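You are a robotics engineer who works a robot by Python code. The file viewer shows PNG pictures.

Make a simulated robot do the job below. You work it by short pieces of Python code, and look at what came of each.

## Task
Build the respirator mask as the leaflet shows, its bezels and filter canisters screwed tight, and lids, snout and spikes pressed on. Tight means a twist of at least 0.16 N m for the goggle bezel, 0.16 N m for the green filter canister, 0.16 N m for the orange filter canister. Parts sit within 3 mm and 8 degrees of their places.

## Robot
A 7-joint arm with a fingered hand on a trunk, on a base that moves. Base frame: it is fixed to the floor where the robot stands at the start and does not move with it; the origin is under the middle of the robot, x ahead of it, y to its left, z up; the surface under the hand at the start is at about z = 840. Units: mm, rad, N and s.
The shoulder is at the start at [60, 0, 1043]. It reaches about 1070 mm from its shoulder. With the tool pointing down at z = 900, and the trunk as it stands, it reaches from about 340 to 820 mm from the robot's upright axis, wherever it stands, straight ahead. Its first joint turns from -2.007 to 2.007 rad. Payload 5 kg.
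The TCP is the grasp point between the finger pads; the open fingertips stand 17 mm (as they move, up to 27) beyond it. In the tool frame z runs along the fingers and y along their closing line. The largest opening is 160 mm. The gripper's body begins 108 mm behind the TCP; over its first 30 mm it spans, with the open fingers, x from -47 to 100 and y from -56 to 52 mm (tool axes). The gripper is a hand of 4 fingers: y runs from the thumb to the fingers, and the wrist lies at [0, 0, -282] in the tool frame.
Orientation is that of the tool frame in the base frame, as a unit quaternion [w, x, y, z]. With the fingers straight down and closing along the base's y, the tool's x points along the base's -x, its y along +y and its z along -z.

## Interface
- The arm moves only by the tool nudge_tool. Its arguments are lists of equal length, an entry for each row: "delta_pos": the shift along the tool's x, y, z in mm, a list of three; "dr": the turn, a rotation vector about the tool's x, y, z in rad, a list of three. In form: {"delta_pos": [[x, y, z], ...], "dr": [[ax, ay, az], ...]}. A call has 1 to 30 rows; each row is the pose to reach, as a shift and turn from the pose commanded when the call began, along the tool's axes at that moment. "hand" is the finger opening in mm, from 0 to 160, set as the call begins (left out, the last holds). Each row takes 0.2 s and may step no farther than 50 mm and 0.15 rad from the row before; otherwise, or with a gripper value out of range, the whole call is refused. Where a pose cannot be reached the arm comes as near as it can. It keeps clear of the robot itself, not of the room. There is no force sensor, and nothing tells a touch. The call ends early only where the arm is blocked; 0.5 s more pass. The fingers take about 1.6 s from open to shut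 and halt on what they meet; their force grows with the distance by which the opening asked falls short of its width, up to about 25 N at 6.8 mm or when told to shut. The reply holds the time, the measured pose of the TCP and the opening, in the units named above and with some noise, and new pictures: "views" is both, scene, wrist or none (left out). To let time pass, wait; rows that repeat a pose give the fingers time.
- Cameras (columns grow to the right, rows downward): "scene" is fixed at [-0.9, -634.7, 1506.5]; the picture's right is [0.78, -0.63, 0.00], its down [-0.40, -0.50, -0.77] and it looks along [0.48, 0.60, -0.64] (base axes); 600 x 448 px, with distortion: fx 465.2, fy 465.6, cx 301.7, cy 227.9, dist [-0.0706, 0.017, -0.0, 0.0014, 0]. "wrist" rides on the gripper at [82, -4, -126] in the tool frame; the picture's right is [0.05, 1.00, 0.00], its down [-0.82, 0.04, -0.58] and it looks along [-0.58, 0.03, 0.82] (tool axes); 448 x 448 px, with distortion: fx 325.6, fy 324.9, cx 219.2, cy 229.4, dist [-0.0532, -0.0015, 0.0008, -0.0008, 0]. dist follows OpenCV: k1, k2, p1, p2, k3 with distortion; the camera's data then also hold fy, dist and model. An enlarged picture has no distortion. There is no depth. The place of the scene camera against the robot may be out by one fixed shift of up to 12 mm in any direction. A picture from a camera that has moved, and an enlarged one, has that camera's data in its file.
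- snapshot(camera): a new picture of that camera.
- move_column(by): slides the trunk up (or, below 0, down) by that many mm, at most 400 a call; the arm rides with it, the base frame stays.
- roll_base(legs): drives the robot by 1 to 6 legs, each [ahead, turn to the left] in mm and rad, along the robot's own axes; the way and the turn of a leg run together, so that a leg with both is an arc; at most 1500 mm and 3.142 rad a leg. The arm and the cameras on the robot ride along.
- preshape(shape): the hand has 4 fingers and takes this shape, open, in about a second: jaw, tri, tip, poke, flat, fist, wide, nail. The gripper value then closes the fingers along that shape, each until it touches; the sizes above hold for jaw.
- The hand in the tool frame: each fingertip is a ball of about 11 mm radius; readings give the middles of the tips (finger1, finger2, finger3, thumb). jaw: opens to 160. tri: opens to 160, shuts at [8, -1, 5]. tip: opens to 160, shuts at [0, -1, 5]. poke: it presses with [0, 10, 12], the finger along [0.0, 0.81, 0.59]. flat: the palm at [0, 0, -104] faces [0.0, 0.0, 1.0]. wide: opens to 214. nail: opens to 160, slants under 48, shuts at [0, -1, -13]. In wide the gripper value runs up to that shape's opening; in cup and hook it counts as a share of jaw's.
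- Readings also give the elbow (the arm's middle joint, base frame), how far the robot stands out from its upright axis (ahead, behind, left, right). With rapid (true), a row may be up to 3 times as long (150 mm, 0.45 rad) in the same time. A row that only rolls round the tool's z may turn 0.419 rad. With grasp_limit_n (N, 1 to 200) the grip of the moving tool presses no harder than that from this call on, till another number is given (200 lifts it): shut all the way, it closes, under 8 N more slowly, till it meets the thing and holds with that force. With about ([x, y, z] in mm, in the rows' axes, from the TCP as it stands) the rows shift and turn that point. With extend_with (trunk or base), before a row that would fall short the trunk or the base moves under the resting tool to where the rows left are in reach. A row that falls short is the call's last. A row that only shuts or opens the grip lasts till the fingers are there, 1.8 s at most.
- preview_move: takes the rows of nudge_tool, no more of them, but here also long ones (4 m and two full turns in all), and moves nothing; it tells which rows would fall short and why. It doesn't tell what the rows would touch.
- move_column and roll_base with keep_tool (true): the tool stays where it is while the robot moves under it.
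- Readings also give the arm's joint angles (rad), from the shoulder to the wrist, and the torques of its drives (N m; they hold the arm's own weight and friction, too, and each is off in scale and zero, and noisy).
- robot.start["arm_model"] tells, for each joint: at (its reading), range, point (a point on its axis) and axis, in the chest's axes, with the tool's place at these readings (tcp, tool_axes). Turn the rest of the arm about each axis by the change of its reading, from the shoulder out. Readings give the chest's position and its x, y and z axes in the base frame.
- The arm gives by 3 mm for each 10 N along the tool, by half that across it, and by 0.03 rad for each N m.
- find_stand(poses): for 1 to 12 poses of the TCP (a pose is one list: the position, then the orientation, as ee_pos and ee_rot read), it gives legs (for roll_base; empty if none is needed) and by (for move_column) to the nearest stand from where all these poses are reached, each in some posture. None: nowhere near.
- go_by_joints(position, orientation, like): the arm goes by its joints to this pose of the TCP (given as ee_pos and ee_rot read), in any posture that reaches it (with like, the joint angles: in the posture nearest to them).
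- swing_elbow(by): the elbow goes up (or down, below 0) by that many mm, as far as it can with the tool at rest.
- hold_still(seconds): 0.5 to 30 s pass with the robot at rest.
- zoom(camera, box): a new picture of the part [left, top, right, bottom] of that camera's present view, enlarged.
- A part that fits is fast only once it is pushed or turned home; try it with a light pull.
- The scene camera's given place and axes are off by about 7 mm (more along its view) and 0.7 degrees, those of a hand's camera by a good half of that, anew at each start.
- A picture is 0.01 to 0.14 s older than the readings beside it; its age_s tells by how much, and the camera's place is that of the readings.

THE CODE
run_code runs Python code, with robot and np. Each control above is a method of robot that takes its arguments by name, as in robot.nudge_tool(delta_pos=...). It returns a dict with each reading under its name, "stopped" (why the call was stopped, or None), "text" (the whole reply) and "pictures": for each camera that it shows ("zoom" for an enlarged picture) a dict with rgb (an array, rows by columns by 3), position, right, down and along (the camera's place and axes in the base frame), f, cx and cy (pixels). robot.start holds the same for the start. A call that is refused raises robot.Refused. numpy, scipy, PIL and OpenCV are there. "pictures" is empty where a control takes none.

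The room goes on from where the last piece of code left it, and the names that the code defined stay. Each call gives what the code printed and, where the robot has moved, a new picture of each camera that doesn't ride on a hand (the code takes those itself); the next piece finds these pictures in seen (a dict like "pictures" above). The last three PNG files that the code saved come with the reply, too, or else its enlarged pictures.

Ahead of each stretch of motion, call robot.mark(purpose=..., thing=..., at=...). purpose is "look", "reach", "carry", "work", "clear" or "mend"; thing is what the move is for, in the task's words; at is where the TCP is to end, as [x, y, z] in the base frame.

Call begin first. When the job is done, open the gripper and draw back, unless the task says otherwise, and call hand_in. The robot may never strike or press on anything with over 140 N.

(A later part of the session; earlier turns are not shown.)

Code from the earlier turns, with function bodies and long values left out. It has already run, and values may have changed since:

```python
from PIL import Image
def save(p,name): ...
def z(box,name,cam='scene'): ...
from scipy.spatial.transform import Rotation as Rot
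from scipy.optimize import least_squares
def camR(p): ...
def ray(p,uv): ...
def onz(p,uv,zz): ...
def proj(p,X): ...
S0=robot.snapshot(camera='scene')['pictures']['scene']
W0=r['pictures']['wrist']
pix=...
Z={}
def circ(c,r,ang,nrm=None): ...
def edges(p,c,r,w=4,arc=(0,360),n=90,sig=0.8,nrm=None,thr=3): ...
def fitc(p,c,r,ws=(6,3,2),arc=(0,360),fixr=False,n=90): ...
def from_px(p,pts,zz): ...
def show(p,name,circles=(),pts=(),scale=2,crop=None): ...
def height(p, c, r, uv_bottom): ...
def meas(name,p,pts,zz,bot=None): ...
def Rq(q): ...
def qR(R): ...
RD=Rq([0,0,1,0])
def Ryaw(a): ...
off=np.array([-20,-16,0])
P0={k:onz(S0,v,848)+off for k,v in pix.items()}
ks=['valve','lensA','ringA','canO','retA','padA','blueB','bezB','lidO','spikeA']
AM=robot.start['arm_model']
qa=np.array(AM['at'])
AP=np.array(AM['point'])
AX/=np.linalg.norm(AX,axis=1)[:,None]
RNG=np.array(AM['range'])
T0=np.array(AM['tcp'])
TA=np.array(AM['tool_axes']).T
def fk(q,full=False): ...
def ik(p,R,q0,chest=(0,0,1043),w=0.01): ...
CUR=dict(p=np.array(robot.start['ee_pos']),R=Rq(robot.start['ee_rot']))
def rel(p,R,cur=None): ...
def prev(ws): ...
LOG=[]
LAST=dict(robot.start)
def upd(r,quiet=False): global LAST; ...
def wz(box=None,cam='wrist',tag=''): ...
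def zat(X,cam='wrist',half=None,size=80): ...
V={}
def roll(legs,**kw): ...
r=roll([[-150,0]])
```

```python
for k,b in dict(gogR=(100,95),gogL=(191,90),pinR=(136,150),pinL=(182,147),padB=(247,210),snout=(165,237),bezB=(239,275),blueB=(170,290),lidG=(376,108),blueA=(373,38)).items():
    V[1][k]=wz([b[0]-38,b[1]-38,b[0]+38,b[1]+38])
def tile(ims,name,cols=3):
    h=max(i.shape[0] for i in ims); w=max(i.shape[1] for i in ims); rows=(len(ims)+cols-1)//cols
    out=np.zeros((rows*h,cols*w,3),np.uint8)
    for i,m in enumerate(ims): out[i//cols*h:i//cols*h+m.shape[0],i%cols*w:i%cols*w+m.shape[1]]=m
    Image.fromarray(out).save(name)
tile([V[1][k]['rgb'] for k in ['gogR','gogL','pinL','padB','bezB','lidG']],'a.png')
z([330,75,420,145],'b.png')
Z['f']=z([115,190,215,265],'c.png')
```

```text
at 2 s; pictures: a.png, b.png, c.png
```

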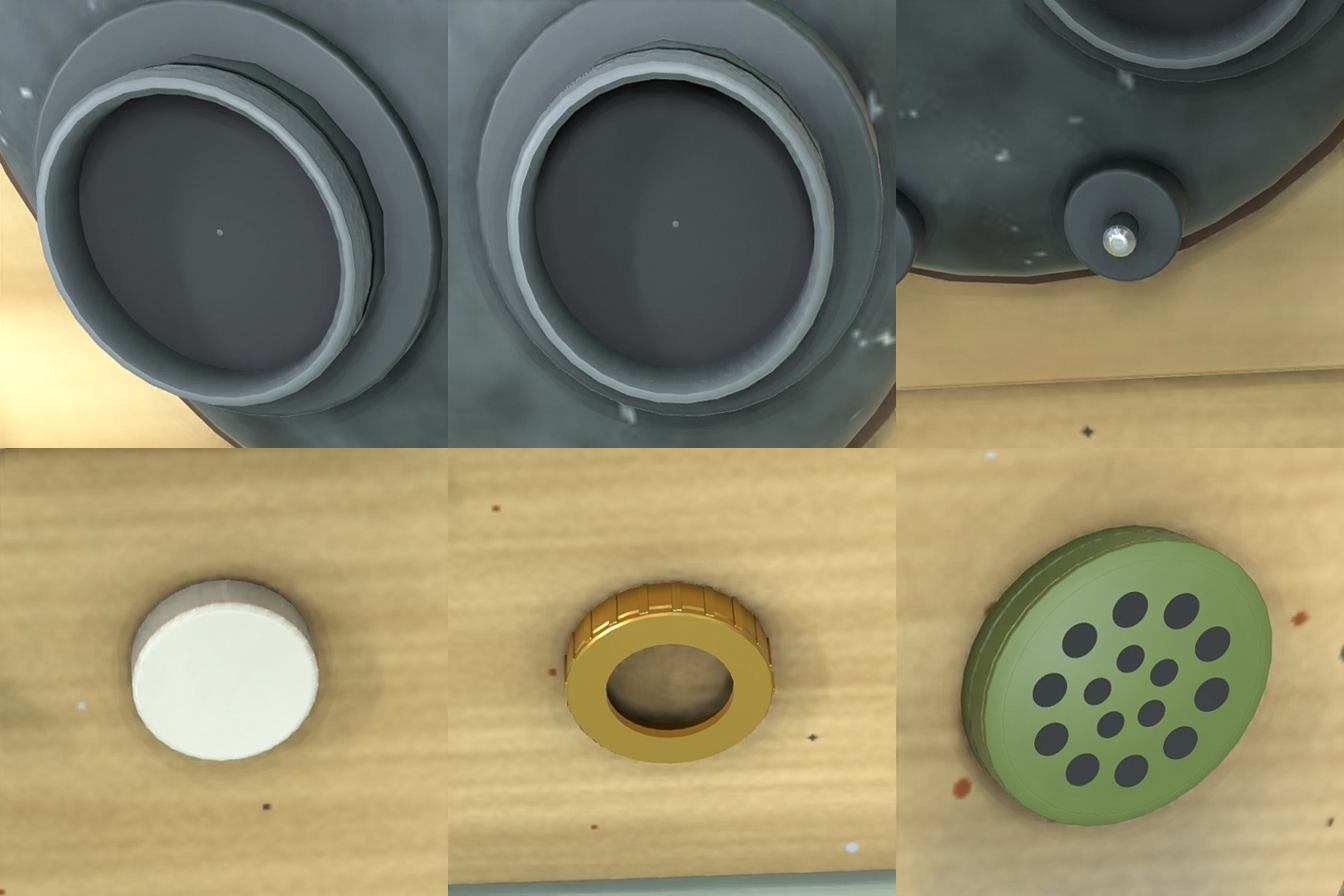

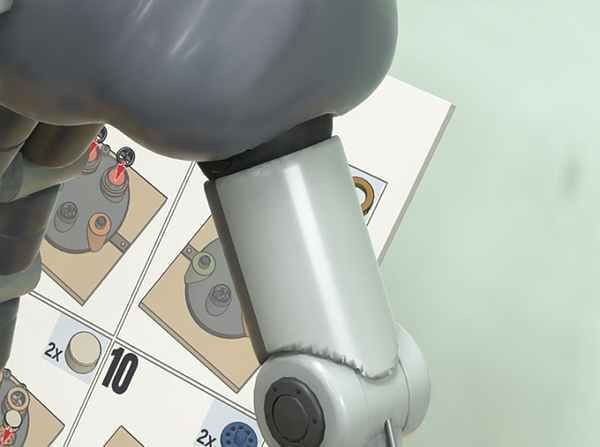

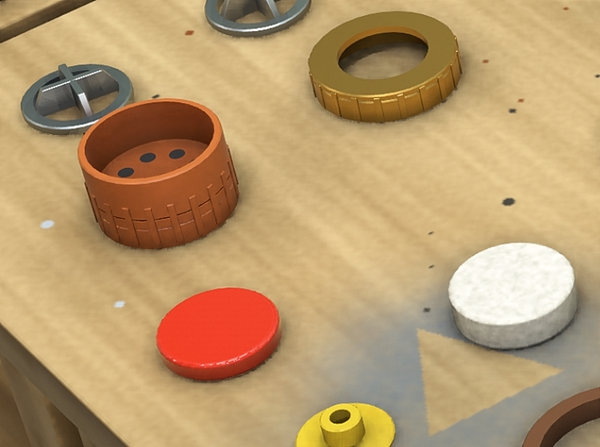

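```python
from scipy.spatial.transform import Slerp
def plan(ws,vmax=42,amax=16,rmax=0.13,blend=35,vend=0):
    """rows along a blended path through the waypoints; ws=[(p,R),...]"""
    P=[CUR['p'].copy()]+[np.array(w[0],float) for w in ws]; Rs=[CUR['R']]
    for w in ws: Rs.append(w[1] if w[1] is not None else Rs[-1])
    U=[0.0];Q=[P[0]]
    def lin(u):
        i=min(int(u),len(P)-2); return P[i]+(u-i)*(P[i+1]-P[i])
    n=len(P)-1; Ls=[max(np.linalg.norm(P[i+1]-P[i]),1e-6) for i in range(n)]
    for u in np.linspace(0,n,200*n+1)[1:]:
        k=int(round(u)); q=lin(u)
        if 0<k<n:
            b=min(blend,0.5*Ls[k-1],0.5*Ls[k]); a0=b/Ls[k-1]; a1=b/Ls[k]
            if k-a0<u<k+a1:
                s=0.5*(u-k+a0)/a0 if u<k else 0.5+0.5*(u-k)/a1
                q=(1-s)**2*lin(k-a0)+2*s*(1-s)*P[k]+s*s*lin(k+a1)
        U.append(u);Q.append(q)
    U=np.array(U);Q=np.array(Q); sl=Slerp(np.arange(n+1),Rot.concatenate(Rs)); RR=sl(U)
    ds=np.maximum(np.linalg.norm(np.diff(Q,axis=0),axis=1),(RR[:-1].inv()*RR[1:]).magnitude()*vmax/rmax)
    S=np.r_[0,np.cumsum(ds)]; L=S[-1]
    for N in range(1,61):
        v=np.minimum(np.minimum(np.arange(1,N+1)*amax,np.arange(N,0,-1)*amax*0.8),vmax)
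        if v.sum()>=L: break
    s=np.cumsum(v)/v.sum()*L
    us=np.interp(s,S,U) if L>1e-6 else np.array([float(n)]); us[-1]=n
    return [(np.array([np.interp(u,U,Q[:,j]) for j in range(3)]),sl(u)) for u in us]
def run(rows,quiet=False,**kw):
    dd=[rel(p,R) for p,R in rows]
    r=robot.nudge_tool(delta_pos=[a for a,b in dd],dr=[b for a,b in dd],**kw)
    CUR['p']=np.array(rows[-1][0],float); CUR['R']=rows[-1][1]
    if r['stopped']: print('!!',r['text'])
    return upd(r,quiet)
def go(ws,hand=None,vmax=42,amax=16,blend=35,quiet=False,check=True,**kw):
    rows=plan(ws,vmax,amax,blend=blend)
    if check:
        t=prev(rows)['text']
        if 'every row is in reach' not in t: raise Exception(t)
    if hand is not None: kw['hand']=float(hand)
    return run(rows,quiet,**kw)
CUR['R']=Rot.from_euler('z',0.0014)*RD
R0=Ryaw(0)
r=go([([330,-95,1010],R0)],hand=90)
V[2]=dict(full=wz()); show(V[2]['full'],'a.png')
```

```text
t 3.5 stop None pos [329.9, -96.9, 1009.6] err [-0.1 -1.9 -0.4] rot(mrad) [-2. -2.  2.] grip 83.6
   tips [[30.3, 52.3, 5.3], [-0.2, 51.6, 5.7], [-30.1, 52.4, 5.8], [0.2, -54.4, 4.0]] 
   q [0.243, 0.044, 0.014, 1.979, -0.372, 1.318, -2.168] tau [0.0, -13.2, -0.15, -11.46, 0.16, 0.25, -0.26]
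at 4 s; pictures: scene, a.png
```

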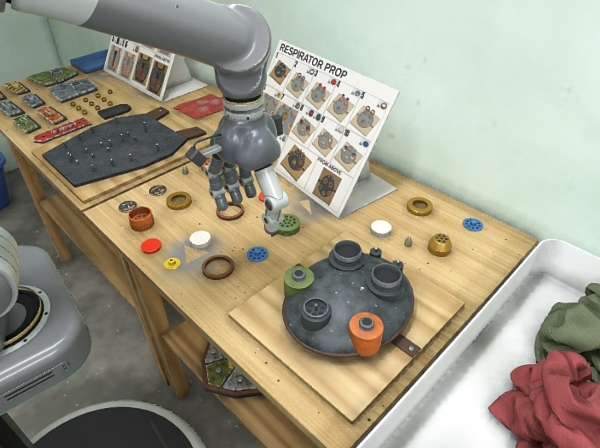

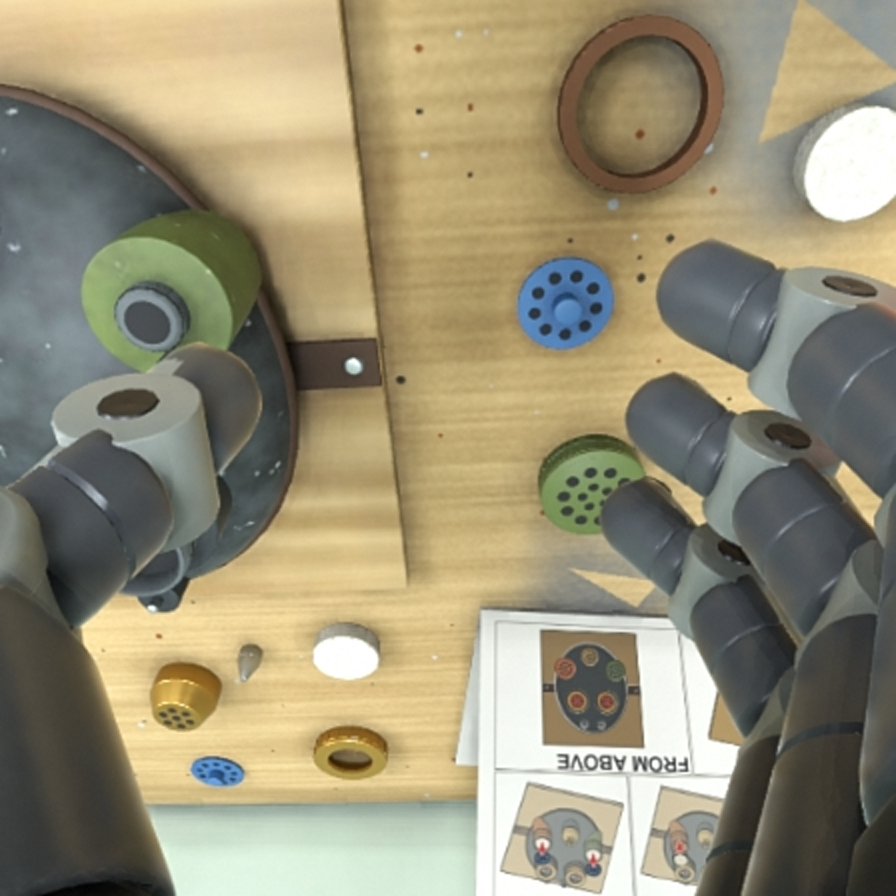

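```python
for k,b,h in [('ringA',(320,52),50),('blueA',(283,151),38),('grn',(78,150),48),('lidG',(296,242),38),('padB',(173,325),38),('bezB',(175,376),38),('blueB',(109,385),38),('snout',(92,348),38)]:
    V[2][k]=wz([b[0]-h,b[1]-h,b[0]+h,b[1]+h])
z([335,75,425,145],'b.png')
CAL=dict(wrist=np.zeros(6),scene=np.zeros(6)); STOPC={}
def corr(p,cal=None,st=None):
    cal=cal or CAL; cam=p.get('cam','scene'); x=cal[cam]
    R=camR(p).T; u,_,vt=np.linalg.svd(R); R=u@vt
    pos=np.array(p['position'])+R@x[3:]; R=R@Rot.from_rotvec(x[:3]/1000).as_matrix()
    if st is not None and cam=='wrist':
        D=Rot.from_rotvec(st[:3]/1000).as_matrix(); R=D@R; pos=p['ee']+D@(pos-p['ee'])+st[3:]
    q=dict(p); q['position']=pos; q['right'],q['down'],q['along']=R.T; return q
OBS=[]; C={}
def addobs(name,p,pts=None,zz=None,arc=(0,360),ws=(3,2,2),st=None):
    pc=corr(p,st=st)
    if pts is not None: c,r=from_px(pc,pts,zz if zz else C[name][2])
    else: c,r=C[name][:3],C[name][3]
    c,r,e,m=fitc(pc,c,r,ws=ws,arc=arc)
    if name not in C: C[name]=np.r_[c,r]
    OBS.append((name,p,e[::2])); print(name,p.get('cam','scene'),p.get('stop'),c,'D %.2f n %d res %.2f'%(2*r,len(e),m))
    return pc,c,r
tile([V[2][k]['rgb'] for k in ['ringA','blueA','grn','padB','bezB','blueB']],'a.png')
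tile([V[0][k]['rgb'] for k in ['padB','bezB','blueB','snout']]+[V[1]['blueB']['rgb'],V[1]['blueA']['rgb']],'c.png')
```

```text
at 4 s; pictures: b.png, a.png, c.png
```

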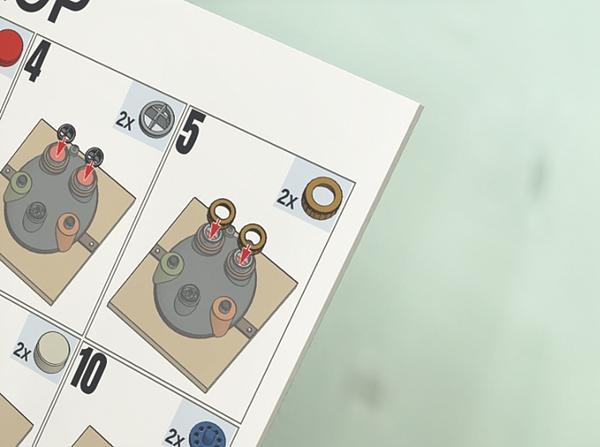

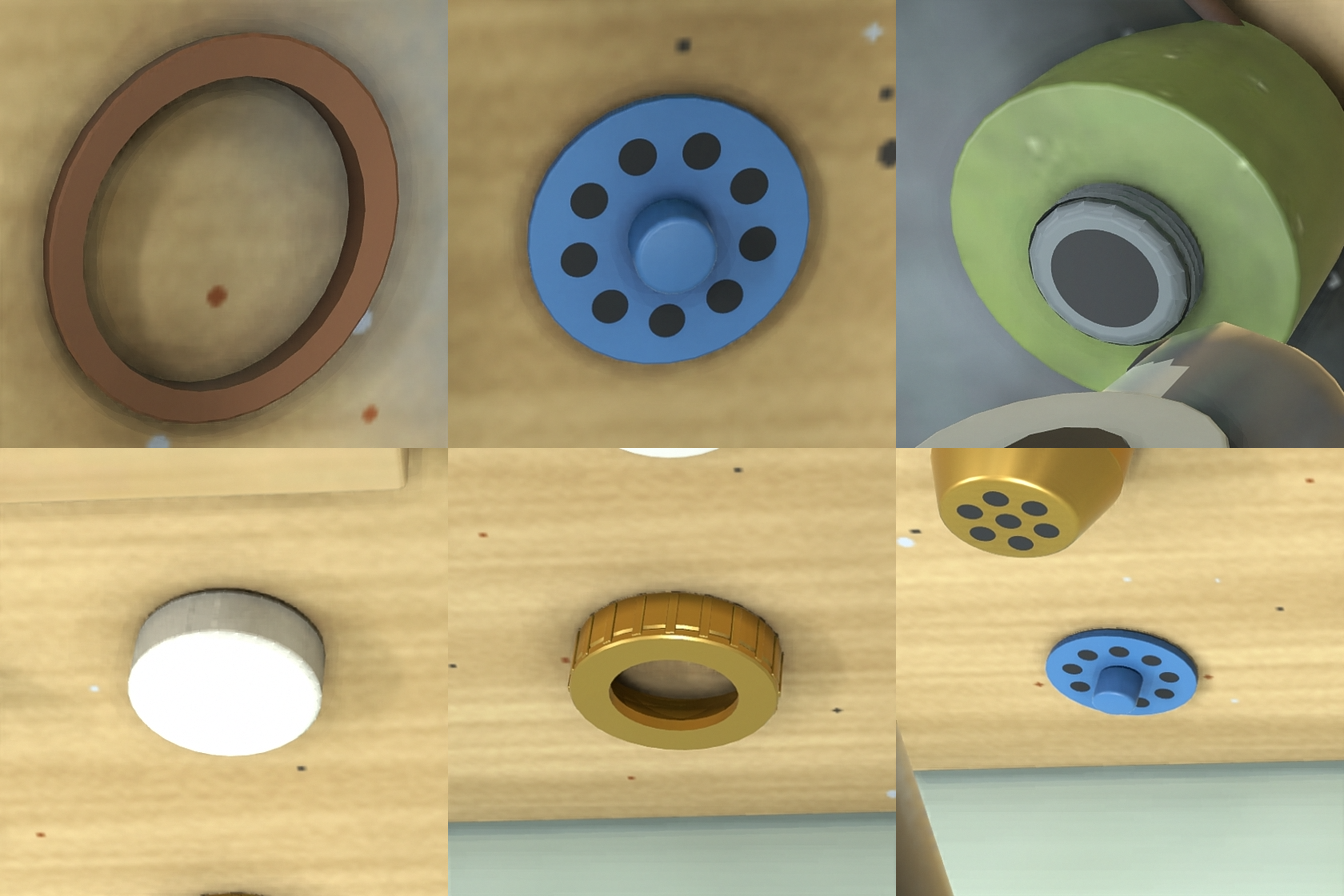

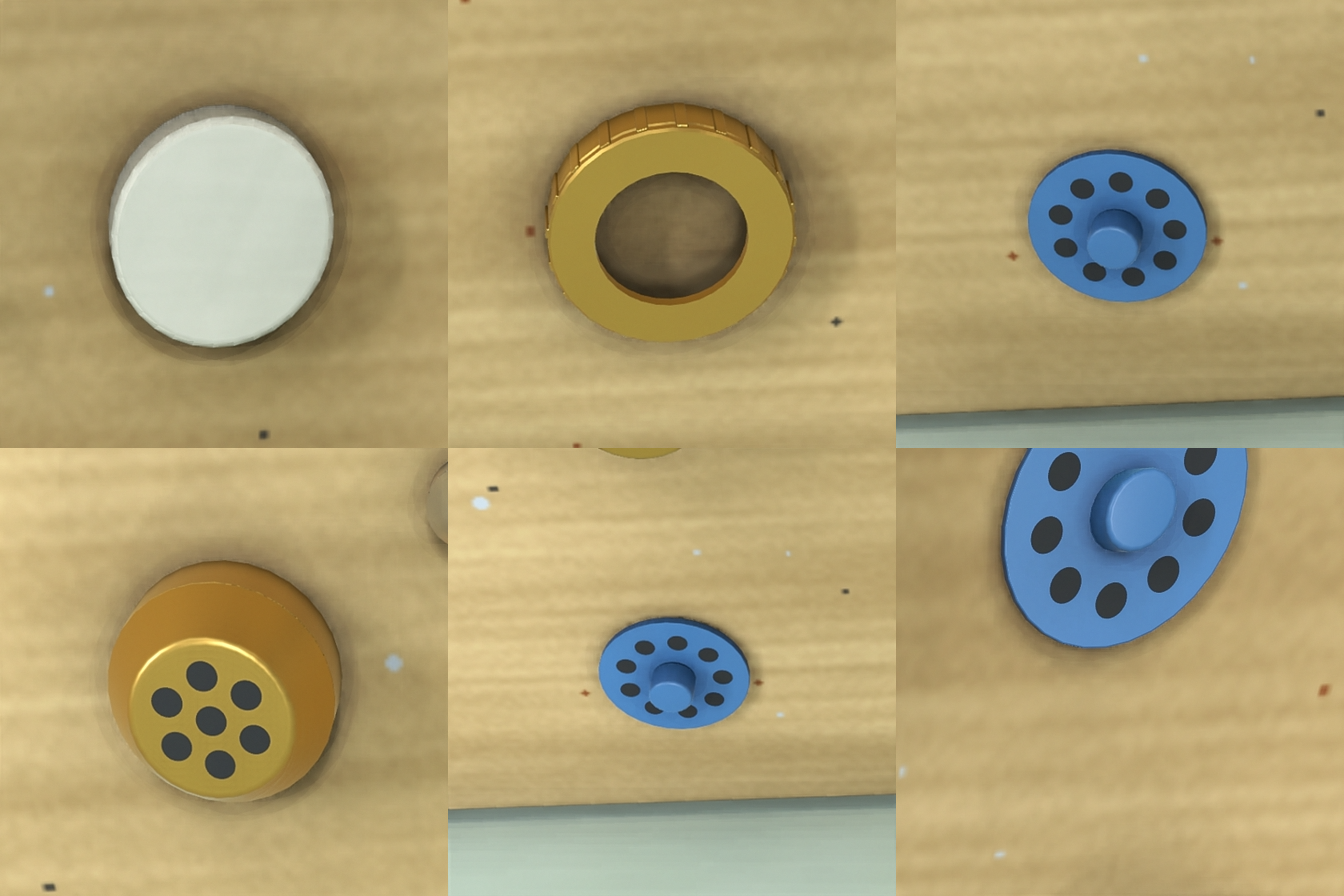

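```python
for k in Z: Z[k]=dict(Z[k]); Z[k]['cam']='scene'
del Z['w1']
OBS=[];C={}
addobs('ringA_i',V[2]['ringA'],[(83,255),(247,78),(364,205),(195,391)],848)
addobs('ringA_i',Z['b'],[(421,308),(497,353),(575,295),(500,249)])
addobs('blueA',V[2]['blueA'],[(82,240),(225,97),(360,210),(205,363)],842.5)
addobs('blueA',V[1]['blueA'],[(109,100),(195,198),(350,30),(310,130)])
addobs('blueA',Z['e'],[(131,353),(196,395),(260,348),(196,307)])
addobs('grn',V[2]['grn'],[(55,200),(165,83),(402,270),(150,358)],900)
addobs('grn',Z['m2'],[(71,112),(162,180),(254,112),(162,48)])
addobs('grn_h',V[2]['grn'],[(155,272),(200,229),(263,287),(218,327)],908)
addobs('grn_h',Z['m2'],[(135,89),(162,70),(189,89),(162,109)])
addobs('bezB_i',V[0]['bezB'],[(148,240),(225,172),(299,232),(222,304)],853)
addobs('bezB_i',V[1]['bezB'],[(159,242),(222,196),(286,238),(222,289)])
addobs('bezB_i',V[2]['bezB'],[(162,245),(226,212),(291,245),(226,282)])
addobs('bezB_i',Z['d'],[(300,83),(346,57),(393,88),(346,113)])
addobs('blueB',V[0]['blueB'],[(133,222),(218,154),(310,232),(228,301)],842.5)
addobs('blueB',V[1]['blueB'],[(151,222),(222,174),(301,230),(230,281)])
addobs('blueB',V[2]['blueB'],[(150,222),(220,186),(301,230),(235,267)])
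addobs('gogL',V[1]['gogL'],[(60,230),(215,61),(385,235),(225,404)],915)
addobs('gogL',Z['m1'],[(111,100),(195,157),(279,105),(195,47)])
addobs('gogR',V[1]['gogR'],[(37,210),(170,76),(355,260),(225,407)],915)
addobs('gogR',Z['m1'],[(337,240),(427,311),(518,255),(427,185)])
# point features: name, z guess (None = on the table), observations
PTS={
 's1':(None,[(V[0]['padB'],(264,434)),(V[1]['padB'],(266,358)),(V[2]['padB'],(301,320)),(Z['d'],(161,176))]),
 's2':(None,[(V[0]['padB'],(49,291)),(V[1]['padB'],(81,258)),(V[2]['padB'],(95,241)),(Z['d'],(209,273))]),
 's3':(None,[(V[0]['bezB'],(388,322)),(V[1]['bezB'],(364,289)),(V[2]['bezB'],(389,262)),(Z['d'],(300,32))]),
 's4':(None,[(V[0]['blueB'],(424,113)),(V[1]['blueB'],(397,143)),(V[2]['blueB'],(384,161)),(Z['d'],(495,181))]),
 's5':(None,[(V[2]['ringA'],(217,296)),(Z['b'],(520,299))]),
 's6':(None,[(V[2]['blueA'],(235,45)),(Z['e'],(128,396))]),
 's7':(None,[(V[1]['lidG'],(404,170)),(Z['e'],(281,156))]),
 's8':(None,[(V[1]['lidG'],(66,340)),(Z['e'],(465,195))]),
 'cL':(905,[(V[1]['gogL'],(227,224)),(Z['m1'],(193,128))]),
 'cR':(905,[(V[1]['gogR'],(220,232)),(Z['m1'],(424,273))]),
 'snoutT':(870,[(V[0]['snout'],(211,273)),(V[2]['blueB'],(113,73)),(Z['d'],(475,288))]),
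}
def refine_pt(p,uv,w=9):
    im=p['rgb'].astype(float); u,v=int(uv[0]),int(uv[1]); a=im[max(v-w,0):v+w+1,max(u-w,0):u+w+1]
    if a.shape[:2]!=(2*w+1,2*w+1): return np.array(uv,float)
    bg=np.median(np.r_[a[0],a[-1],a[:,0],a[:,-1]],0); d=np.linalg.norm(a-bg,axis=2); d=np.maximum(d-0.5*d.max(),0)
    yy,xx=np.mgrid[-w:w+1,-w:w+1]; return np.array([u+(d*xx).sum()/d.sum(),v+(d*yy).sum()/d.sum()])
for k in PTS:
    if k!='snoutT': PTS[k]=(PTS[k][0],[(p,refine_pt(p,uv)) for p,uv in PTS[k][1]])
TZ=840.; PX={}
EXTRA=[]
def BA(verbose=True,sp=0.35,sr=0.8):
    global TZ
    cn=sorted({o[0] for o in OBS}); pn=list(PTS)
    stops=sorted({o[1]['stop'] for o in OBS if o[1]['cam']=='wrist'}|{p['stop'] for k in PTS for p,_ in PTS[k][1] if p['cam']=='wrist'})
    for k in pn:
        if k not in PX: p,uv=PTS[k][1][0]; PX[k]=onz(corr(p),uv,PTS[k][0] or TZ)
    x0=np.r_[CAL['wrist'],CAL['scene'],TZ,np.concatenate([C[k] for k in cn]),np.concatenate([PX[k] for k in pn]),np.concatenate([STOPC.get(s,np.zeros(6)) for s in stops])]
    i1=13; i2=i1+4*len(cn); i3=i2+3*len(pn)
    def f(x,rep=False):
        cal=dict(wrist=x[:6],scene=x[6:12]); cc=dict(zip(cn,x[i1:i2].reshape(-1,4))); pp=dict(zip(pn,x[i2:i3].reshape(-1,3))); st=dict(zip(stops,x[i3:].reshape(-1,6)))
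        out=[]; cache={}
        def gp(p):
            if id(p) not in cache: cache[id(p)]=corr(p,cal,st.get(p.get('stop')))
            return cache[id(p)]
        for k,p,e in OBS:
            pc=gp(p); c=cc[k]; P=onz(pc,e,c[2]); d=np.linalg.norm(P[:,:2]-c[:2],axis=1)-c[3]
            s=np.linalg.norm(c[:3]-pc['position'])/pc['f']
            out.append(d/max(s,0.08)/2.5)
            if rep: print('  ',k,p['cam'],p.get('stop'),'rms mm %.2f'%np.sqrt(np.mean(d**2)))
        for k in pn:
            for p,uv in PTS[k][1]:
                d=proj(gp(p),pp[k])-uv; out.append(d/0.7)
                if rep and np.abs(d).max()>1: print('  ',k,p['cam'],p.get('stop'),d)
            if PTS[k][0] is None: out.append([(pp[k][2]-x[12])/0.03])
        out+= [x[:3]/7,x[3:6]/3,x[6:9]/12,x[9:12]/12]+[np.r_[s[:3]/sr,s[3:]/sp] for s in st.values()]
        for fn in EXTRA: out.append(fn(cal,cc,pp,st,x[12]))
        return np.concatenate(out)
    s=least_squares(f,x0,loss='soft_l1',x_scale=1.0,max_nfev=40); x=s.x
    CAL['wrist']=x[:6]; CAL['scene']=x[6:12]; TZ=x[12]
    C.update(zip(cn,x[i1:i2].reshape(-1,4))); PX.update(zip(pn,x[i2:i3].reshape(-1,3))); STOPC.update(zip(stops,x[i3:].reshape(-1,6)))
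    sd=np.sqrt(np.diag(np.linalg.pinv(s.jac.T@s.jac)))
    print('wrist',CAL['wrist'],sd[:6],'\nscene',CAL['scene'],'\ntable %.2f +- %.2f'%(TZ,sd[12]),'cost',s.cost)
    if verbose:
        f(x,True)
        for k in cn: print(k,C[k][:3],'D %.2f  h %.2f'%(2*C[k][3],C[k][2]-TZ))
        for k in pn:
            if PTS[k][0]: print(k,PX[k])
        for k in stops: print('stop',k,STOPC[k])
BA()
```

```text
ringA_i wrist 2 [275.62 -16.87 848.  ] D 52.51 n 90 res 0.03
ringA_i scene None [288.12  -1.99 848.  ] D 52.42 n 90 res 0.04
blueA wrist 2 [361.81 -33.33 842.5 ] D 45.47 n 90 res 0.03
blueA wrist 1 [361.02 -32.39 842.5 ] D 45.21 n 57 res 0.03
blueA scene None [374.11 -18.2  842.5 ] D 45.53 n 90 res 0.05
grn wrist 2 [ 349.53 -202.75  900.  ] D 57.31 n 74 res 0.05
grn scene None [ 365.05 -169.82  900.  ] D 55.91 n 88 res 0.06
grn_h wrist 2 [ 350.73 -203.69  908.  ] D 17.43 n 90 res 0.01
grn_h scene None [ 366.32 -168.2   908.  ] D 16.69 n 90 res 0.02
bezB_i wrist 0 [ 743.34 -142.15  853.  ] D 36.36 n 89 res 0.03
bezB_i wrist 1 [ 746.61 -142.37  853.  ] D 36.40 n 86 res 0.03
bezB_i wrist 2 [ 747.97 -144.74  853.  ] D 36.37 n 90 res 0.04
bezB_i scene None [ 763.62 -126.29  853.  ] D 36.63 n 90 res 0.04
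blueB wrist 0 [ 790.45 -258.81  842.5 ] D 45.24 n 90 res 0.04
blueB wrist 1 [ 793.85 -258.94  842.5 ] D 45.34 n 90 res 0.05
blueB wrist 2 [ 794.46 -261.41  842.5 ] D 45.26 n 87 res 0.07
gogL wrist 1 [ 443.3  -218.78  915.  ] D 54.30 n 88 res 0.07
gogL scene None [ 473.72 -181.34  915.  ] D 52.41 n 87 res 0.05
gogR wrist 1 [ 453.43 -312.95  915.  ] D 53.97 n 88 res 0.05
gogR scene None [ 483.98 -272.71  915.  ] D 52.41 n 86 res 0.06
wrist [ 0.36 -0.53 -3.27 -0.79 -2.47  9.33] [ 1.72  2.36  1.88  3.08  4.31 10.69] 
scene [-0.75 -2.22  3.88  3.24 17.17  2.46] 
table 834.69 +- 9.35 cost 20.3526040839253
   ringA_i wrist 2 rms mm 0.05
   ringA_i scene None rms mm 0.10
   blueA wrist 2 rms mm 0.04
   blueA wrist 1 rms mm 0.07
   blueA scene None rms mm 0.08
   grn wrist 2 rms mm 0.12
   grn scene None rms mm 0.24
   grn_h wrist 2 rms mm 0.01
   grn_h scene None rms mm 0.03
   bezB_i wrist 0 rms mm 0.09
   bezB_i wrist 1 rms mm 0.09
   bezB_i wrist 2 rms mm 0.09
   bezB_i scene None rms mm 0.08
   blueB wrist 0 rms mm 0.05
   blueB wrist 1 rms mm 0.08
   blueB wrist 2 rms mm 0.09
   gogL wrist 1 rms mm 0.13
   gogL scene None rms mm 0.15
   gogR wrist 1 rms mm 0.10
   gogR scene None rms mm 0.11
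bezB_i [ 744.52 -143.78  848.16] D 35.90  h 13.47
blueA [363.35 -35.37 837.49] D 44.80  h 2.80
blueB [ 791.7  -259.03  837.58] D 44.78  h 2.89
gogL [ 439.37 -217.66  936.03] D 49.37  h 101.34
gogR [ 448.81 -303.43  935.93] D 49.18  h 101.24
grn [ 345.78 -196.04  908.41] D 53.33  h 73.72
grn_h [ 345.88 -195.93  917.96] D 15.99  h 83.27
ringA_i [278.33 -19.66 843.67] D 51.60  h 8.98
cL [ 439.16 -217.77  924.86]
cR [ 448.71 -303.38  924.66]
snoutT [ 668.62 -261.58  864.73]
stop 0 [-0.06 -0.25  0.02  0.53  0.01 -0.14]
stop 1 [ 0.3   1.64 -0.79 -0.37  0.01  0.15]
stop 2 [-0.1  -0.72  0.99 -0.03 -0.05 -0.06]
at 4 s; pictures: none, as the robot has not moved
```

```python
def toolpose(p):
    # tool pose from the camera's reported axes (finer than ee_rot)
    R=camR(p).T@camR(W0)@RD.as_matrix()
    u,_,vt=np.linalg.svd(R); return p['ee'],Rot.from_matrix(u@vt)
def sph(p,X,r,n=60):
    o=np.array(p['position']); d=X-o; L=np.linalg.norm(d); d/=L
    return (o+d*(L-r*r/L), r*np.sqrt(1-(r/L)**2), d)
ims=[]; TV=[]
for t in LAST['fingertips']:
    ee,eR=toolpose(V[2]['full']); X=ee+eR.apply(t)
    p=zat(X,half=40); TV.append((p,np.array(t)))
    cal=dict(wrist=np.r_[CAL['wrist'][:3],0,0,0])
    pc=corr(p,cal); ims.append(show(pc,None,[sph(pc,X,11)],[X],scale=1.5))
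tile(ims,'a.png',2)
```

```text
at 4 s; pictures: a.png
```

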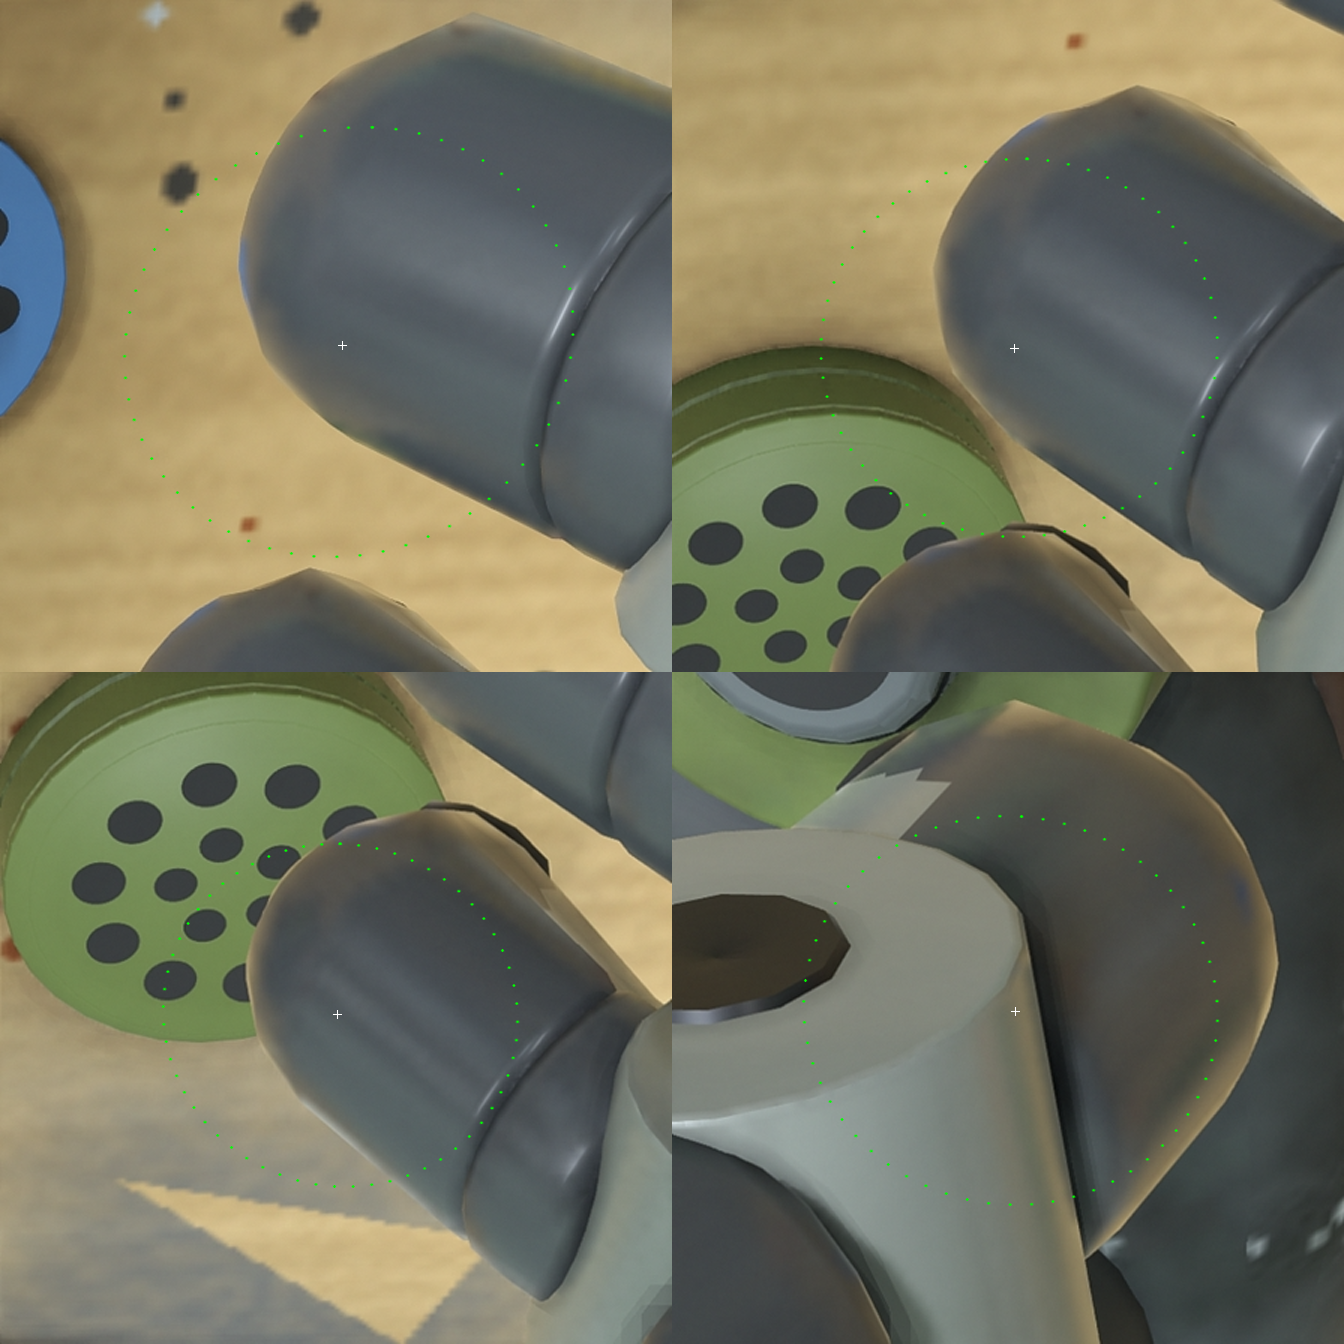

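```python
sil=[np.array([(315,95),(272,150),(248,205),(240,260),(247,305),(263,350),(300,397),(340,428)]),
np.array([(1040,117),(990,160),(952,210),(935,268),(943,320),(960,370),(1000,425)])-[672,0],
np.array([(345,830),(290,873),(258,925),(247,980),(262,1040),(297,1095)])-[0,672],
np.array([(1100,730),(1165,757),(1220,805),(1258,875),(1277,955),(1268,1020),(1230,1095)])-[672,672]]
sil=[(s+0.5)/1.5-0.5 for s in sil]
def tipres(cal,rad=(11,11)):
    out=[]
    for i,((p,t),s) in enumerate(zip(TV,sil)):
        ee,eR=toolpose(p); X=ee+eR.apply(t); pc=corr(p,cal); d=ray(pc,s); v=X-pc['position']
        out.append(np.linalg.norm(np.cross(d,v),axis=1)-rad[i==3])
    return np.concatenate(out)
for free in (0,1):
    s=least_squares(lambda x:np.r_[tipres(dict(wrist=np.r_[CAL['wrist'][:3],x[:3]]),x[3:] if free else (11,11))/0.3,x[:3]/4],[0,0,0,11,11])
    print(s.x,np.round(s.fun*0.3,1))
```

```text
[-4.91  3.42  5.28 11.   11.  ] [ 0.6  0.6  0.6  0.5  0.2  0.1 -0.3 -0.5 -0.3 -0.5 -0.3 -0.3 -0.6 -0.6 -0.4 -0.7 -0.2  0.3  0.7  0.8  0.9  0.7  0.4  0.1 -0.3  0.   0.3  0.8 -0.4  0.3  0.4]
Traceback (most recent call last):
  File "code17", line 13, in <module>
    s=least_squares(lambda x:np.r_[tipres(dict(wrist=np.r_[CAL['wrist'][:3],x[:3]]),x[3:] if free else (11,11))/0.3,x[:3]/4],[0,0,0,11,11])
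  File "code17", line 13, in <lambda>
    s=least_squares(lambda x:np.r_[tipres(dict(wrist=np.r_[CAL['wrist'][:3],x[:3]]),x[3:] if free else (11,11))/0.3,x[:3]/4],[0,0,0,11,11])
                                   ~~~~~~^^^^^^^^^^^^^^^^^^^^^^^^^^^^^^^^^^^^^^^^^^^^^^^^^^^^^^^^^^^^^^^^^^^^^^
  File "code17", line 10, in tipres
    out.append(np.linalg.norm(np.cross(d,v),axis=1)-rad[i==3])
               ~~~~~~~~~~~~~~~~~~~~~~~~~~~~~~~~~~~~^~~~~~~~~~
ValueError: operands could not be broadcast together with shapes (8,) (0,2)
at 4 s; pictures: none, as the robot has not moved
```

```python
EXTRA=[lambda cal,cc,pp,st,tz: tipres(cal)/2.0, lambda cal,cc,pp,st,tz:[(tz-840)/2]]
CAL['wrist'][3:]=[-4.9,3.4,5.3]
BA(False)
for k in C: print(k,C[k][:3],'D %.2f  h %.2f'%(2*C[k][3],C[k][2]-TZ))
c=C['ringA_i']
robot.mark(purpose='reach',thing='first gasket ring',at=[float(c[0]),float(c[1]),857])
r=go([([c[0],c[1],925],R0),([c[0],c[1],885],R0)])
V[3]=dict(full=wz()); V[3]['ringA']=zat(c[:3],size=90)
pc=corr(V[3]['ringA'])
show(corr(V[3]['full']),'a.png',[(c[:3],c[3])])
addobs('ringA_i',V[3]['ringA'],ws=(12,5,3,2))
```

```text
wrist [ 0.23 -1.9  -2.92 -4.6   3.2   5.39] [1.66 2.35 1.86 0.68 0.75 1.75] 
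scene [-2.68  0.08  3.85  5.55 11.06 -1.79] 
table 841.67 +- 1.62 cost 20.03886128526181
ringA_i [281.07 -23.82 850.74] D 51.47  h 9.07
blueA [365.94 -39.57 844.5 ] D 44.71  h 2.83
grn [ 348.13 -199.76  915.69] D 53.19  h 74.01
grn_h [ 348.21 -199.63  925.23] D 15.94  h 83.56
bezB_i [ 746.61 -148.21  855.13] D 35.86  h 13.45
blueB [ 793.61 -263.37  844.69] D 44.74  h 3.02
gogL [ 441.5  -221.53  943.4 ] D 49.23  h 101.72
gogR [ 450.82 -307.06  943.39] D 49.05  h 101.72
t 5.2 stop None pos [278.9, -23.0, 886.5] err [-2.17  0.82  1.5 ] rot(mrad) [0. 0. 2.] grip 90.3
   tips [[30.1, 54.1, 6.0], [0.9, 54.5, 6.0], [-30.2, 54.8, 5.8], [0.0, -58.2, 4.2]] 
   q [0.152, 0.075, 0.091, 2.306, -0.244, 0.888, -1.857] tau [-0.13, -12.87, -0.94, -8.73, 0.13, 0.07, -0.11]
ringA_i wrist 3 [280.54 -24.83 850.74] D 51.29 n 90 res 0.03
at 5 s; pictures: scene, a.png
```

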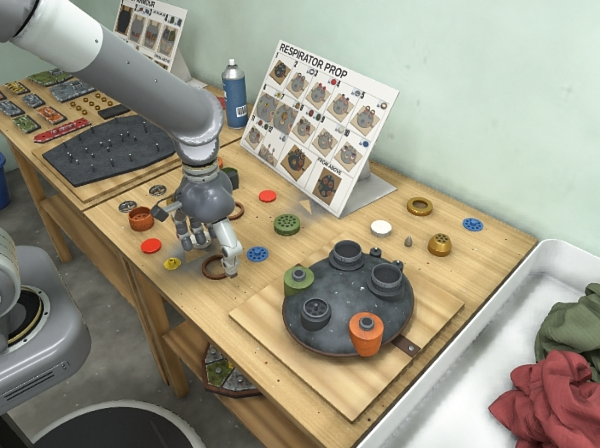

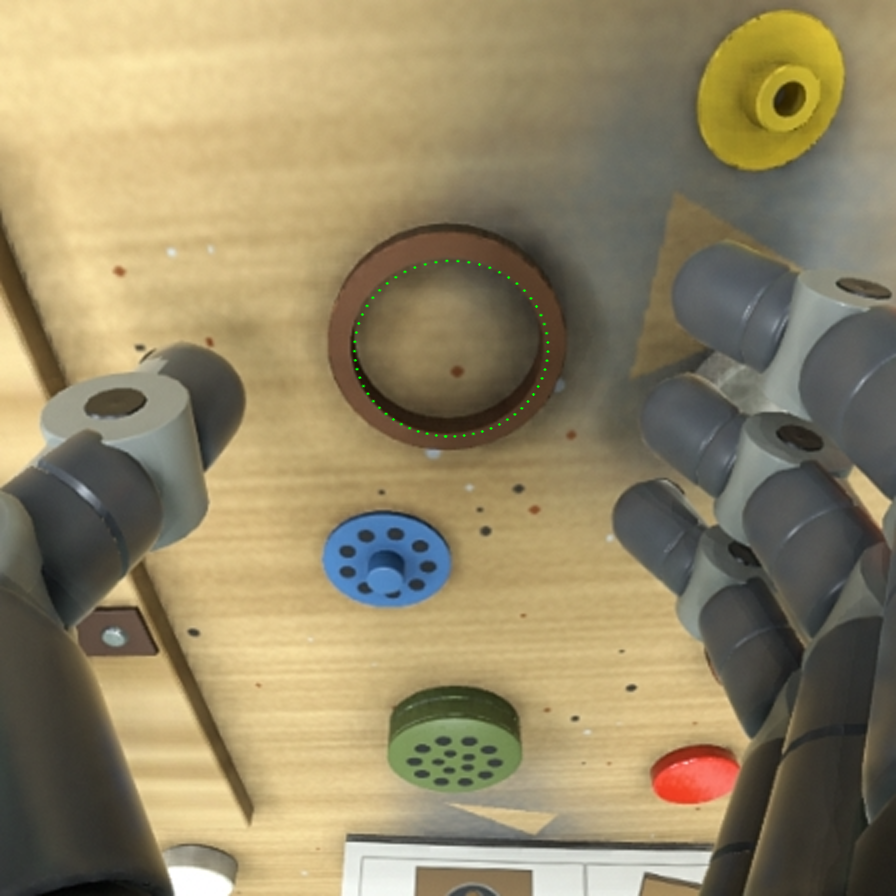

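```python
V[3]['blueA']=zat(C['blueA'][:3],size=70)
addobs('blueA',V[3]['blueA'],ws=(12,5,3,2))
V[3]['valve']=wz([340,2,430,92])
p=V[3]['valve']; 
def addpt(k,p,w=12):
    uv=proj(corr(p),PX[k])
    if min(uv)<w+2 or max(uv)>p['rgb'].shape[0]-w-2: return
    u2=refine_pt(p,refine_pt(p,uv,w+8),w); PTS[k][1].append((p,u2)); print(k,uv,u2)
addpt('s5',V[3]['ringA']); addpt('s6',V[3]['blueA'])
for k in ['s7','s8']: addpt(k,zat(PX[k],half=38),8)
BA(False); print(STOPC)
for k in C: print(k,C[k][:3],'D %.2f  h %.2f'%(2*C[k][3],C[k][2]-TZ))
tile([V[3]['ringA']['rgb'],V[3]['blueA']['rgb'],V[3]['valve']['rgb']],'a.png')
```

```text
blueA wrist 3 [365.38 -40.61 844.5 ] D 44.66 n 90 res 0.03
s5 [263.81 232.63] [259.02 230.35]
s6 [244.93  45.64] [237.85  42.06]
s7 [264.01 217.02] [258.37 214.95]
s8 [253.69 219.15] [260.52 225.48]
wrist [ 1.34 -1.96 -4.41 -4.56  3.38  5.4 ] [1.53 2.1  1.6  0.66 0.74 1.74] 
scene [-3.22 -1.37  2.65  6.92 10.9  -1.87] 
table 841.68 +- 1.55 cost 46.889870488756564
{0: array([-0.04, -0.2 ,  0.23,  0.3 ,  0.07, -0.15]), 1: array([ 0.25,  0.91, -0.46, -0.6 , -0.  ,  0.1 ]), 2: array([-0.39, -1.37,  1.46, -0.07, -0.51, -0.12]), 3: array([ 0.13,  0.34, -0.6 ,  0.15,  0.31,  0.13])}
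ringA_i [280.74 -24.54 850.69] D 51.39  h 9.01
blueA [365.55 -40.22 844.51] D 44.67  h 2.83
grn [ 348.11 -200.29  915.7 ] D 53.20  h 74.02
grn_h [ 348.2  -200.14  925.23] D 15.95  h 83.56
bezB_i [ 746.25 -148.13  855.09] D 35.83  h 13.41
blueB [ 793.31 -263.17  844.82] D 44.70  h 3.14
gogL [ 441.53 -221.82  943.33] D 49.24  h 101.65
gogR [ 450.99 -307.36  943.41] D 49.05  h 101.73
at 5 s; pictures: a.png
```

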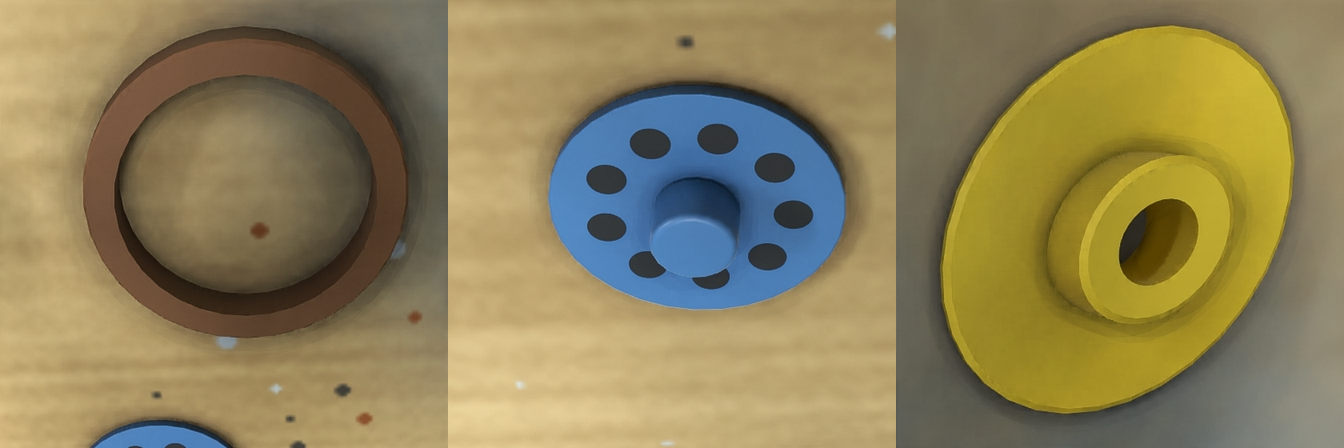

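```python
PTS['s8'][1].pop(); BA(False)
c=C['ringA_i']
r=go([([c[0]+0.5,c[1]+1,858.5],R0)],amax=10)
V[4]=dict(full=wz()); V[4]['ringA']=zat(c[:3],size=130)
show(corr(V[4]['ringA']),'a.png',[(c[:3],c[3])])
p=zat([c[0],c[1],855],'scene',half=38); show(p,'b.png',scale=1.5)
```

```text
wrist [ 0.68 -1.83 -4.93 -4.58  3.29  5.4 ] [1.41 2.09 1.57 0.66 0.73 1.74] 
scene [-3.39 -1.1   2.53  6.71 10.7  -1.89] 
table 841.66 +- 1.55 cost 22.226115656680637
t 6.2 stop None pos [280.8, -23.7, 859.3] err [-0.48 -0.15  0.8 ] rot(mrad) [0. 0. 2.] grip 90.3
   tips [[30.1, 54.1, 6.0], [0.9, 54.5, 6.0], [-30.2, 54.8, 5.8], [0.0, -58.2, 4.2]] 
   q [0.152, 0.134, 0.089, 2.323, -0.227, 0.796, -1.826] tau [0.26, -12.86, -1.09, -8.82, 0.24, 0.13, -0.18]
at 6 s; pictures: scene, a.png, b.png
```

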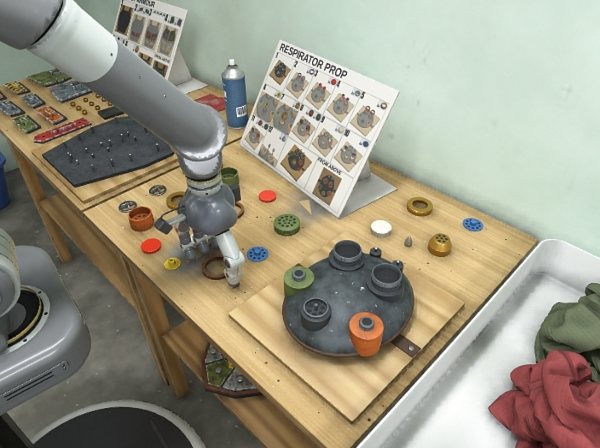

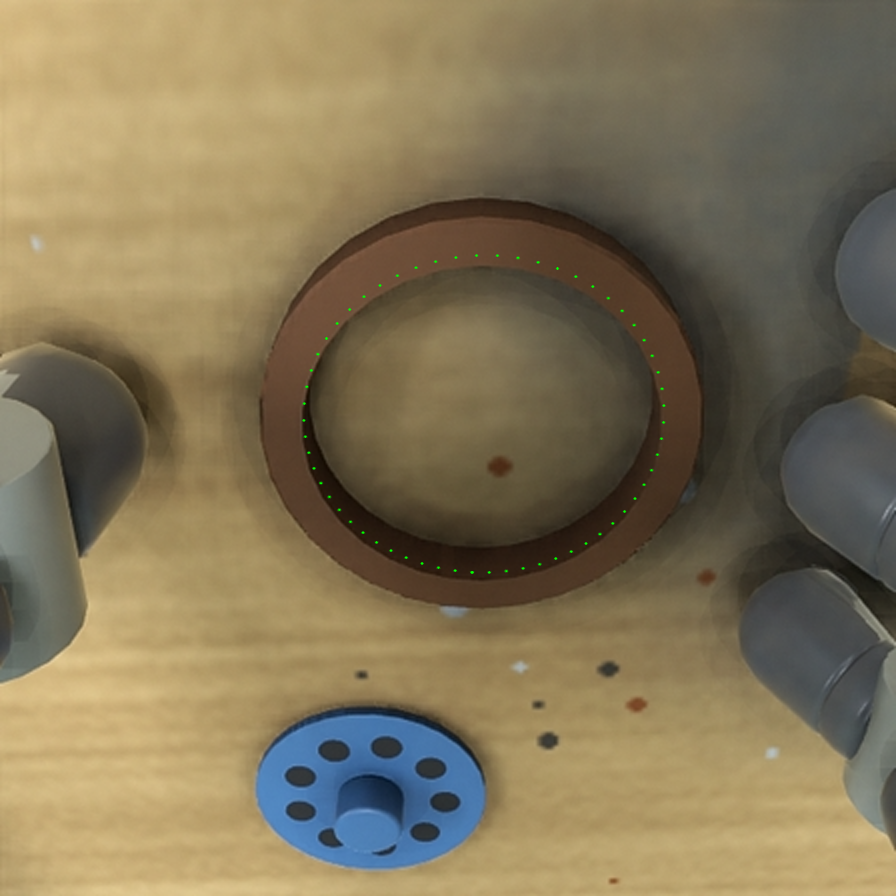

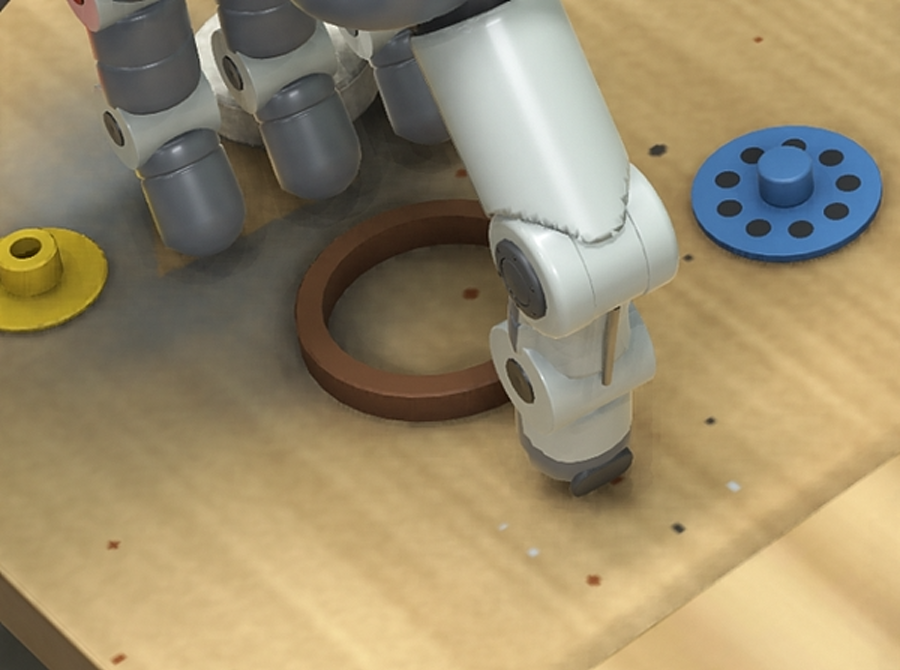

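```python
addobs('ringA_i',V[4]['ringA'],ws=(10,5,3,2))
V[4]['blueA']=zat(C['blueA'][:3],size=70); addobs('blueA',V[4]['blueA'],ws=(16,5,3,2))
addpt('s5',V[4]['ringA']); addpt('s6',V[4]['blueA'])
BA(False,sp=0.7); print(STOPC)
for k in C: print(k,C[k][:3],'D %.2f  h %.2f'%(2*C[k][3],C[k][2]-TZ))
print(V[4]['ringA']['age_s'],V[4]['ringA']['position'],V[4]['full']['position'],V[4]['blueA']['position'])
```

```text
ringA_i wrist 4 [282.29 -24.74 850.69] D 51.49 n 90 res 0.02
blueA wrist 4 [367.39 -40.39 844.53] D 44.76 n 90 res 0.03
s5 [250.27 228.74] [249.34 233.05]
s6 [242.55  52.56] [241.1   61.55]
wrist [ 0.41 -2.49 -4.18 -4.47  3.23  5.48] [1.47 2.29 2.02 0.67 0.74 1.79] 
scene [-3.34  0.06  2.96  5.82 10.52 -1.09] 
table 841.97 +- 1.64 cost 21.35406996405998
{0: array([-0.13, -0.1 ,  0.03,  0.31,  0.01, -0.24]), 1: array([ 0.35,  1.11, -0.8 , -0.67,  0.  ,  0.17]), 2: array([-0.17, -0.98,  1.12,  0.27, -0.48, -0.13]), 3: array([-0.06,  0.07, -0.02,  0.64,  0.28,  0.25]), 4: array([ 0.  ,  0.03, -0.05, -0.81,  0.15, -0.21])}
ringA_i [281.21 -24.57 850.96] D 51.32  h 8.99
blueA [365.92 -40.27 844.84] D 44.61  h 2.87
grn [ 348.31 -200.11  915.94] D 53.13  h 73.97
grn_h [ 348.39 -199.96  925.47] D 15.93  h 83.50
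bezB_i [ 746.34 -148.4   855.41] D 35.81  h 13.44
blueB [ 793.33 -263.41  845.15] D 44.69  h 3.19
gogL [ 441.53 -221.78  943.69] D 49.18  h 101.72
gogR [ 450.9  -307.23  943.78] D 49.00  h 101.81
0.046 [201.1 -27.4 984.6] [201.1 -27.4 984.6] [201.1 -27.4 984.6]
at 6 s; pictures: 127_zoom.png
```

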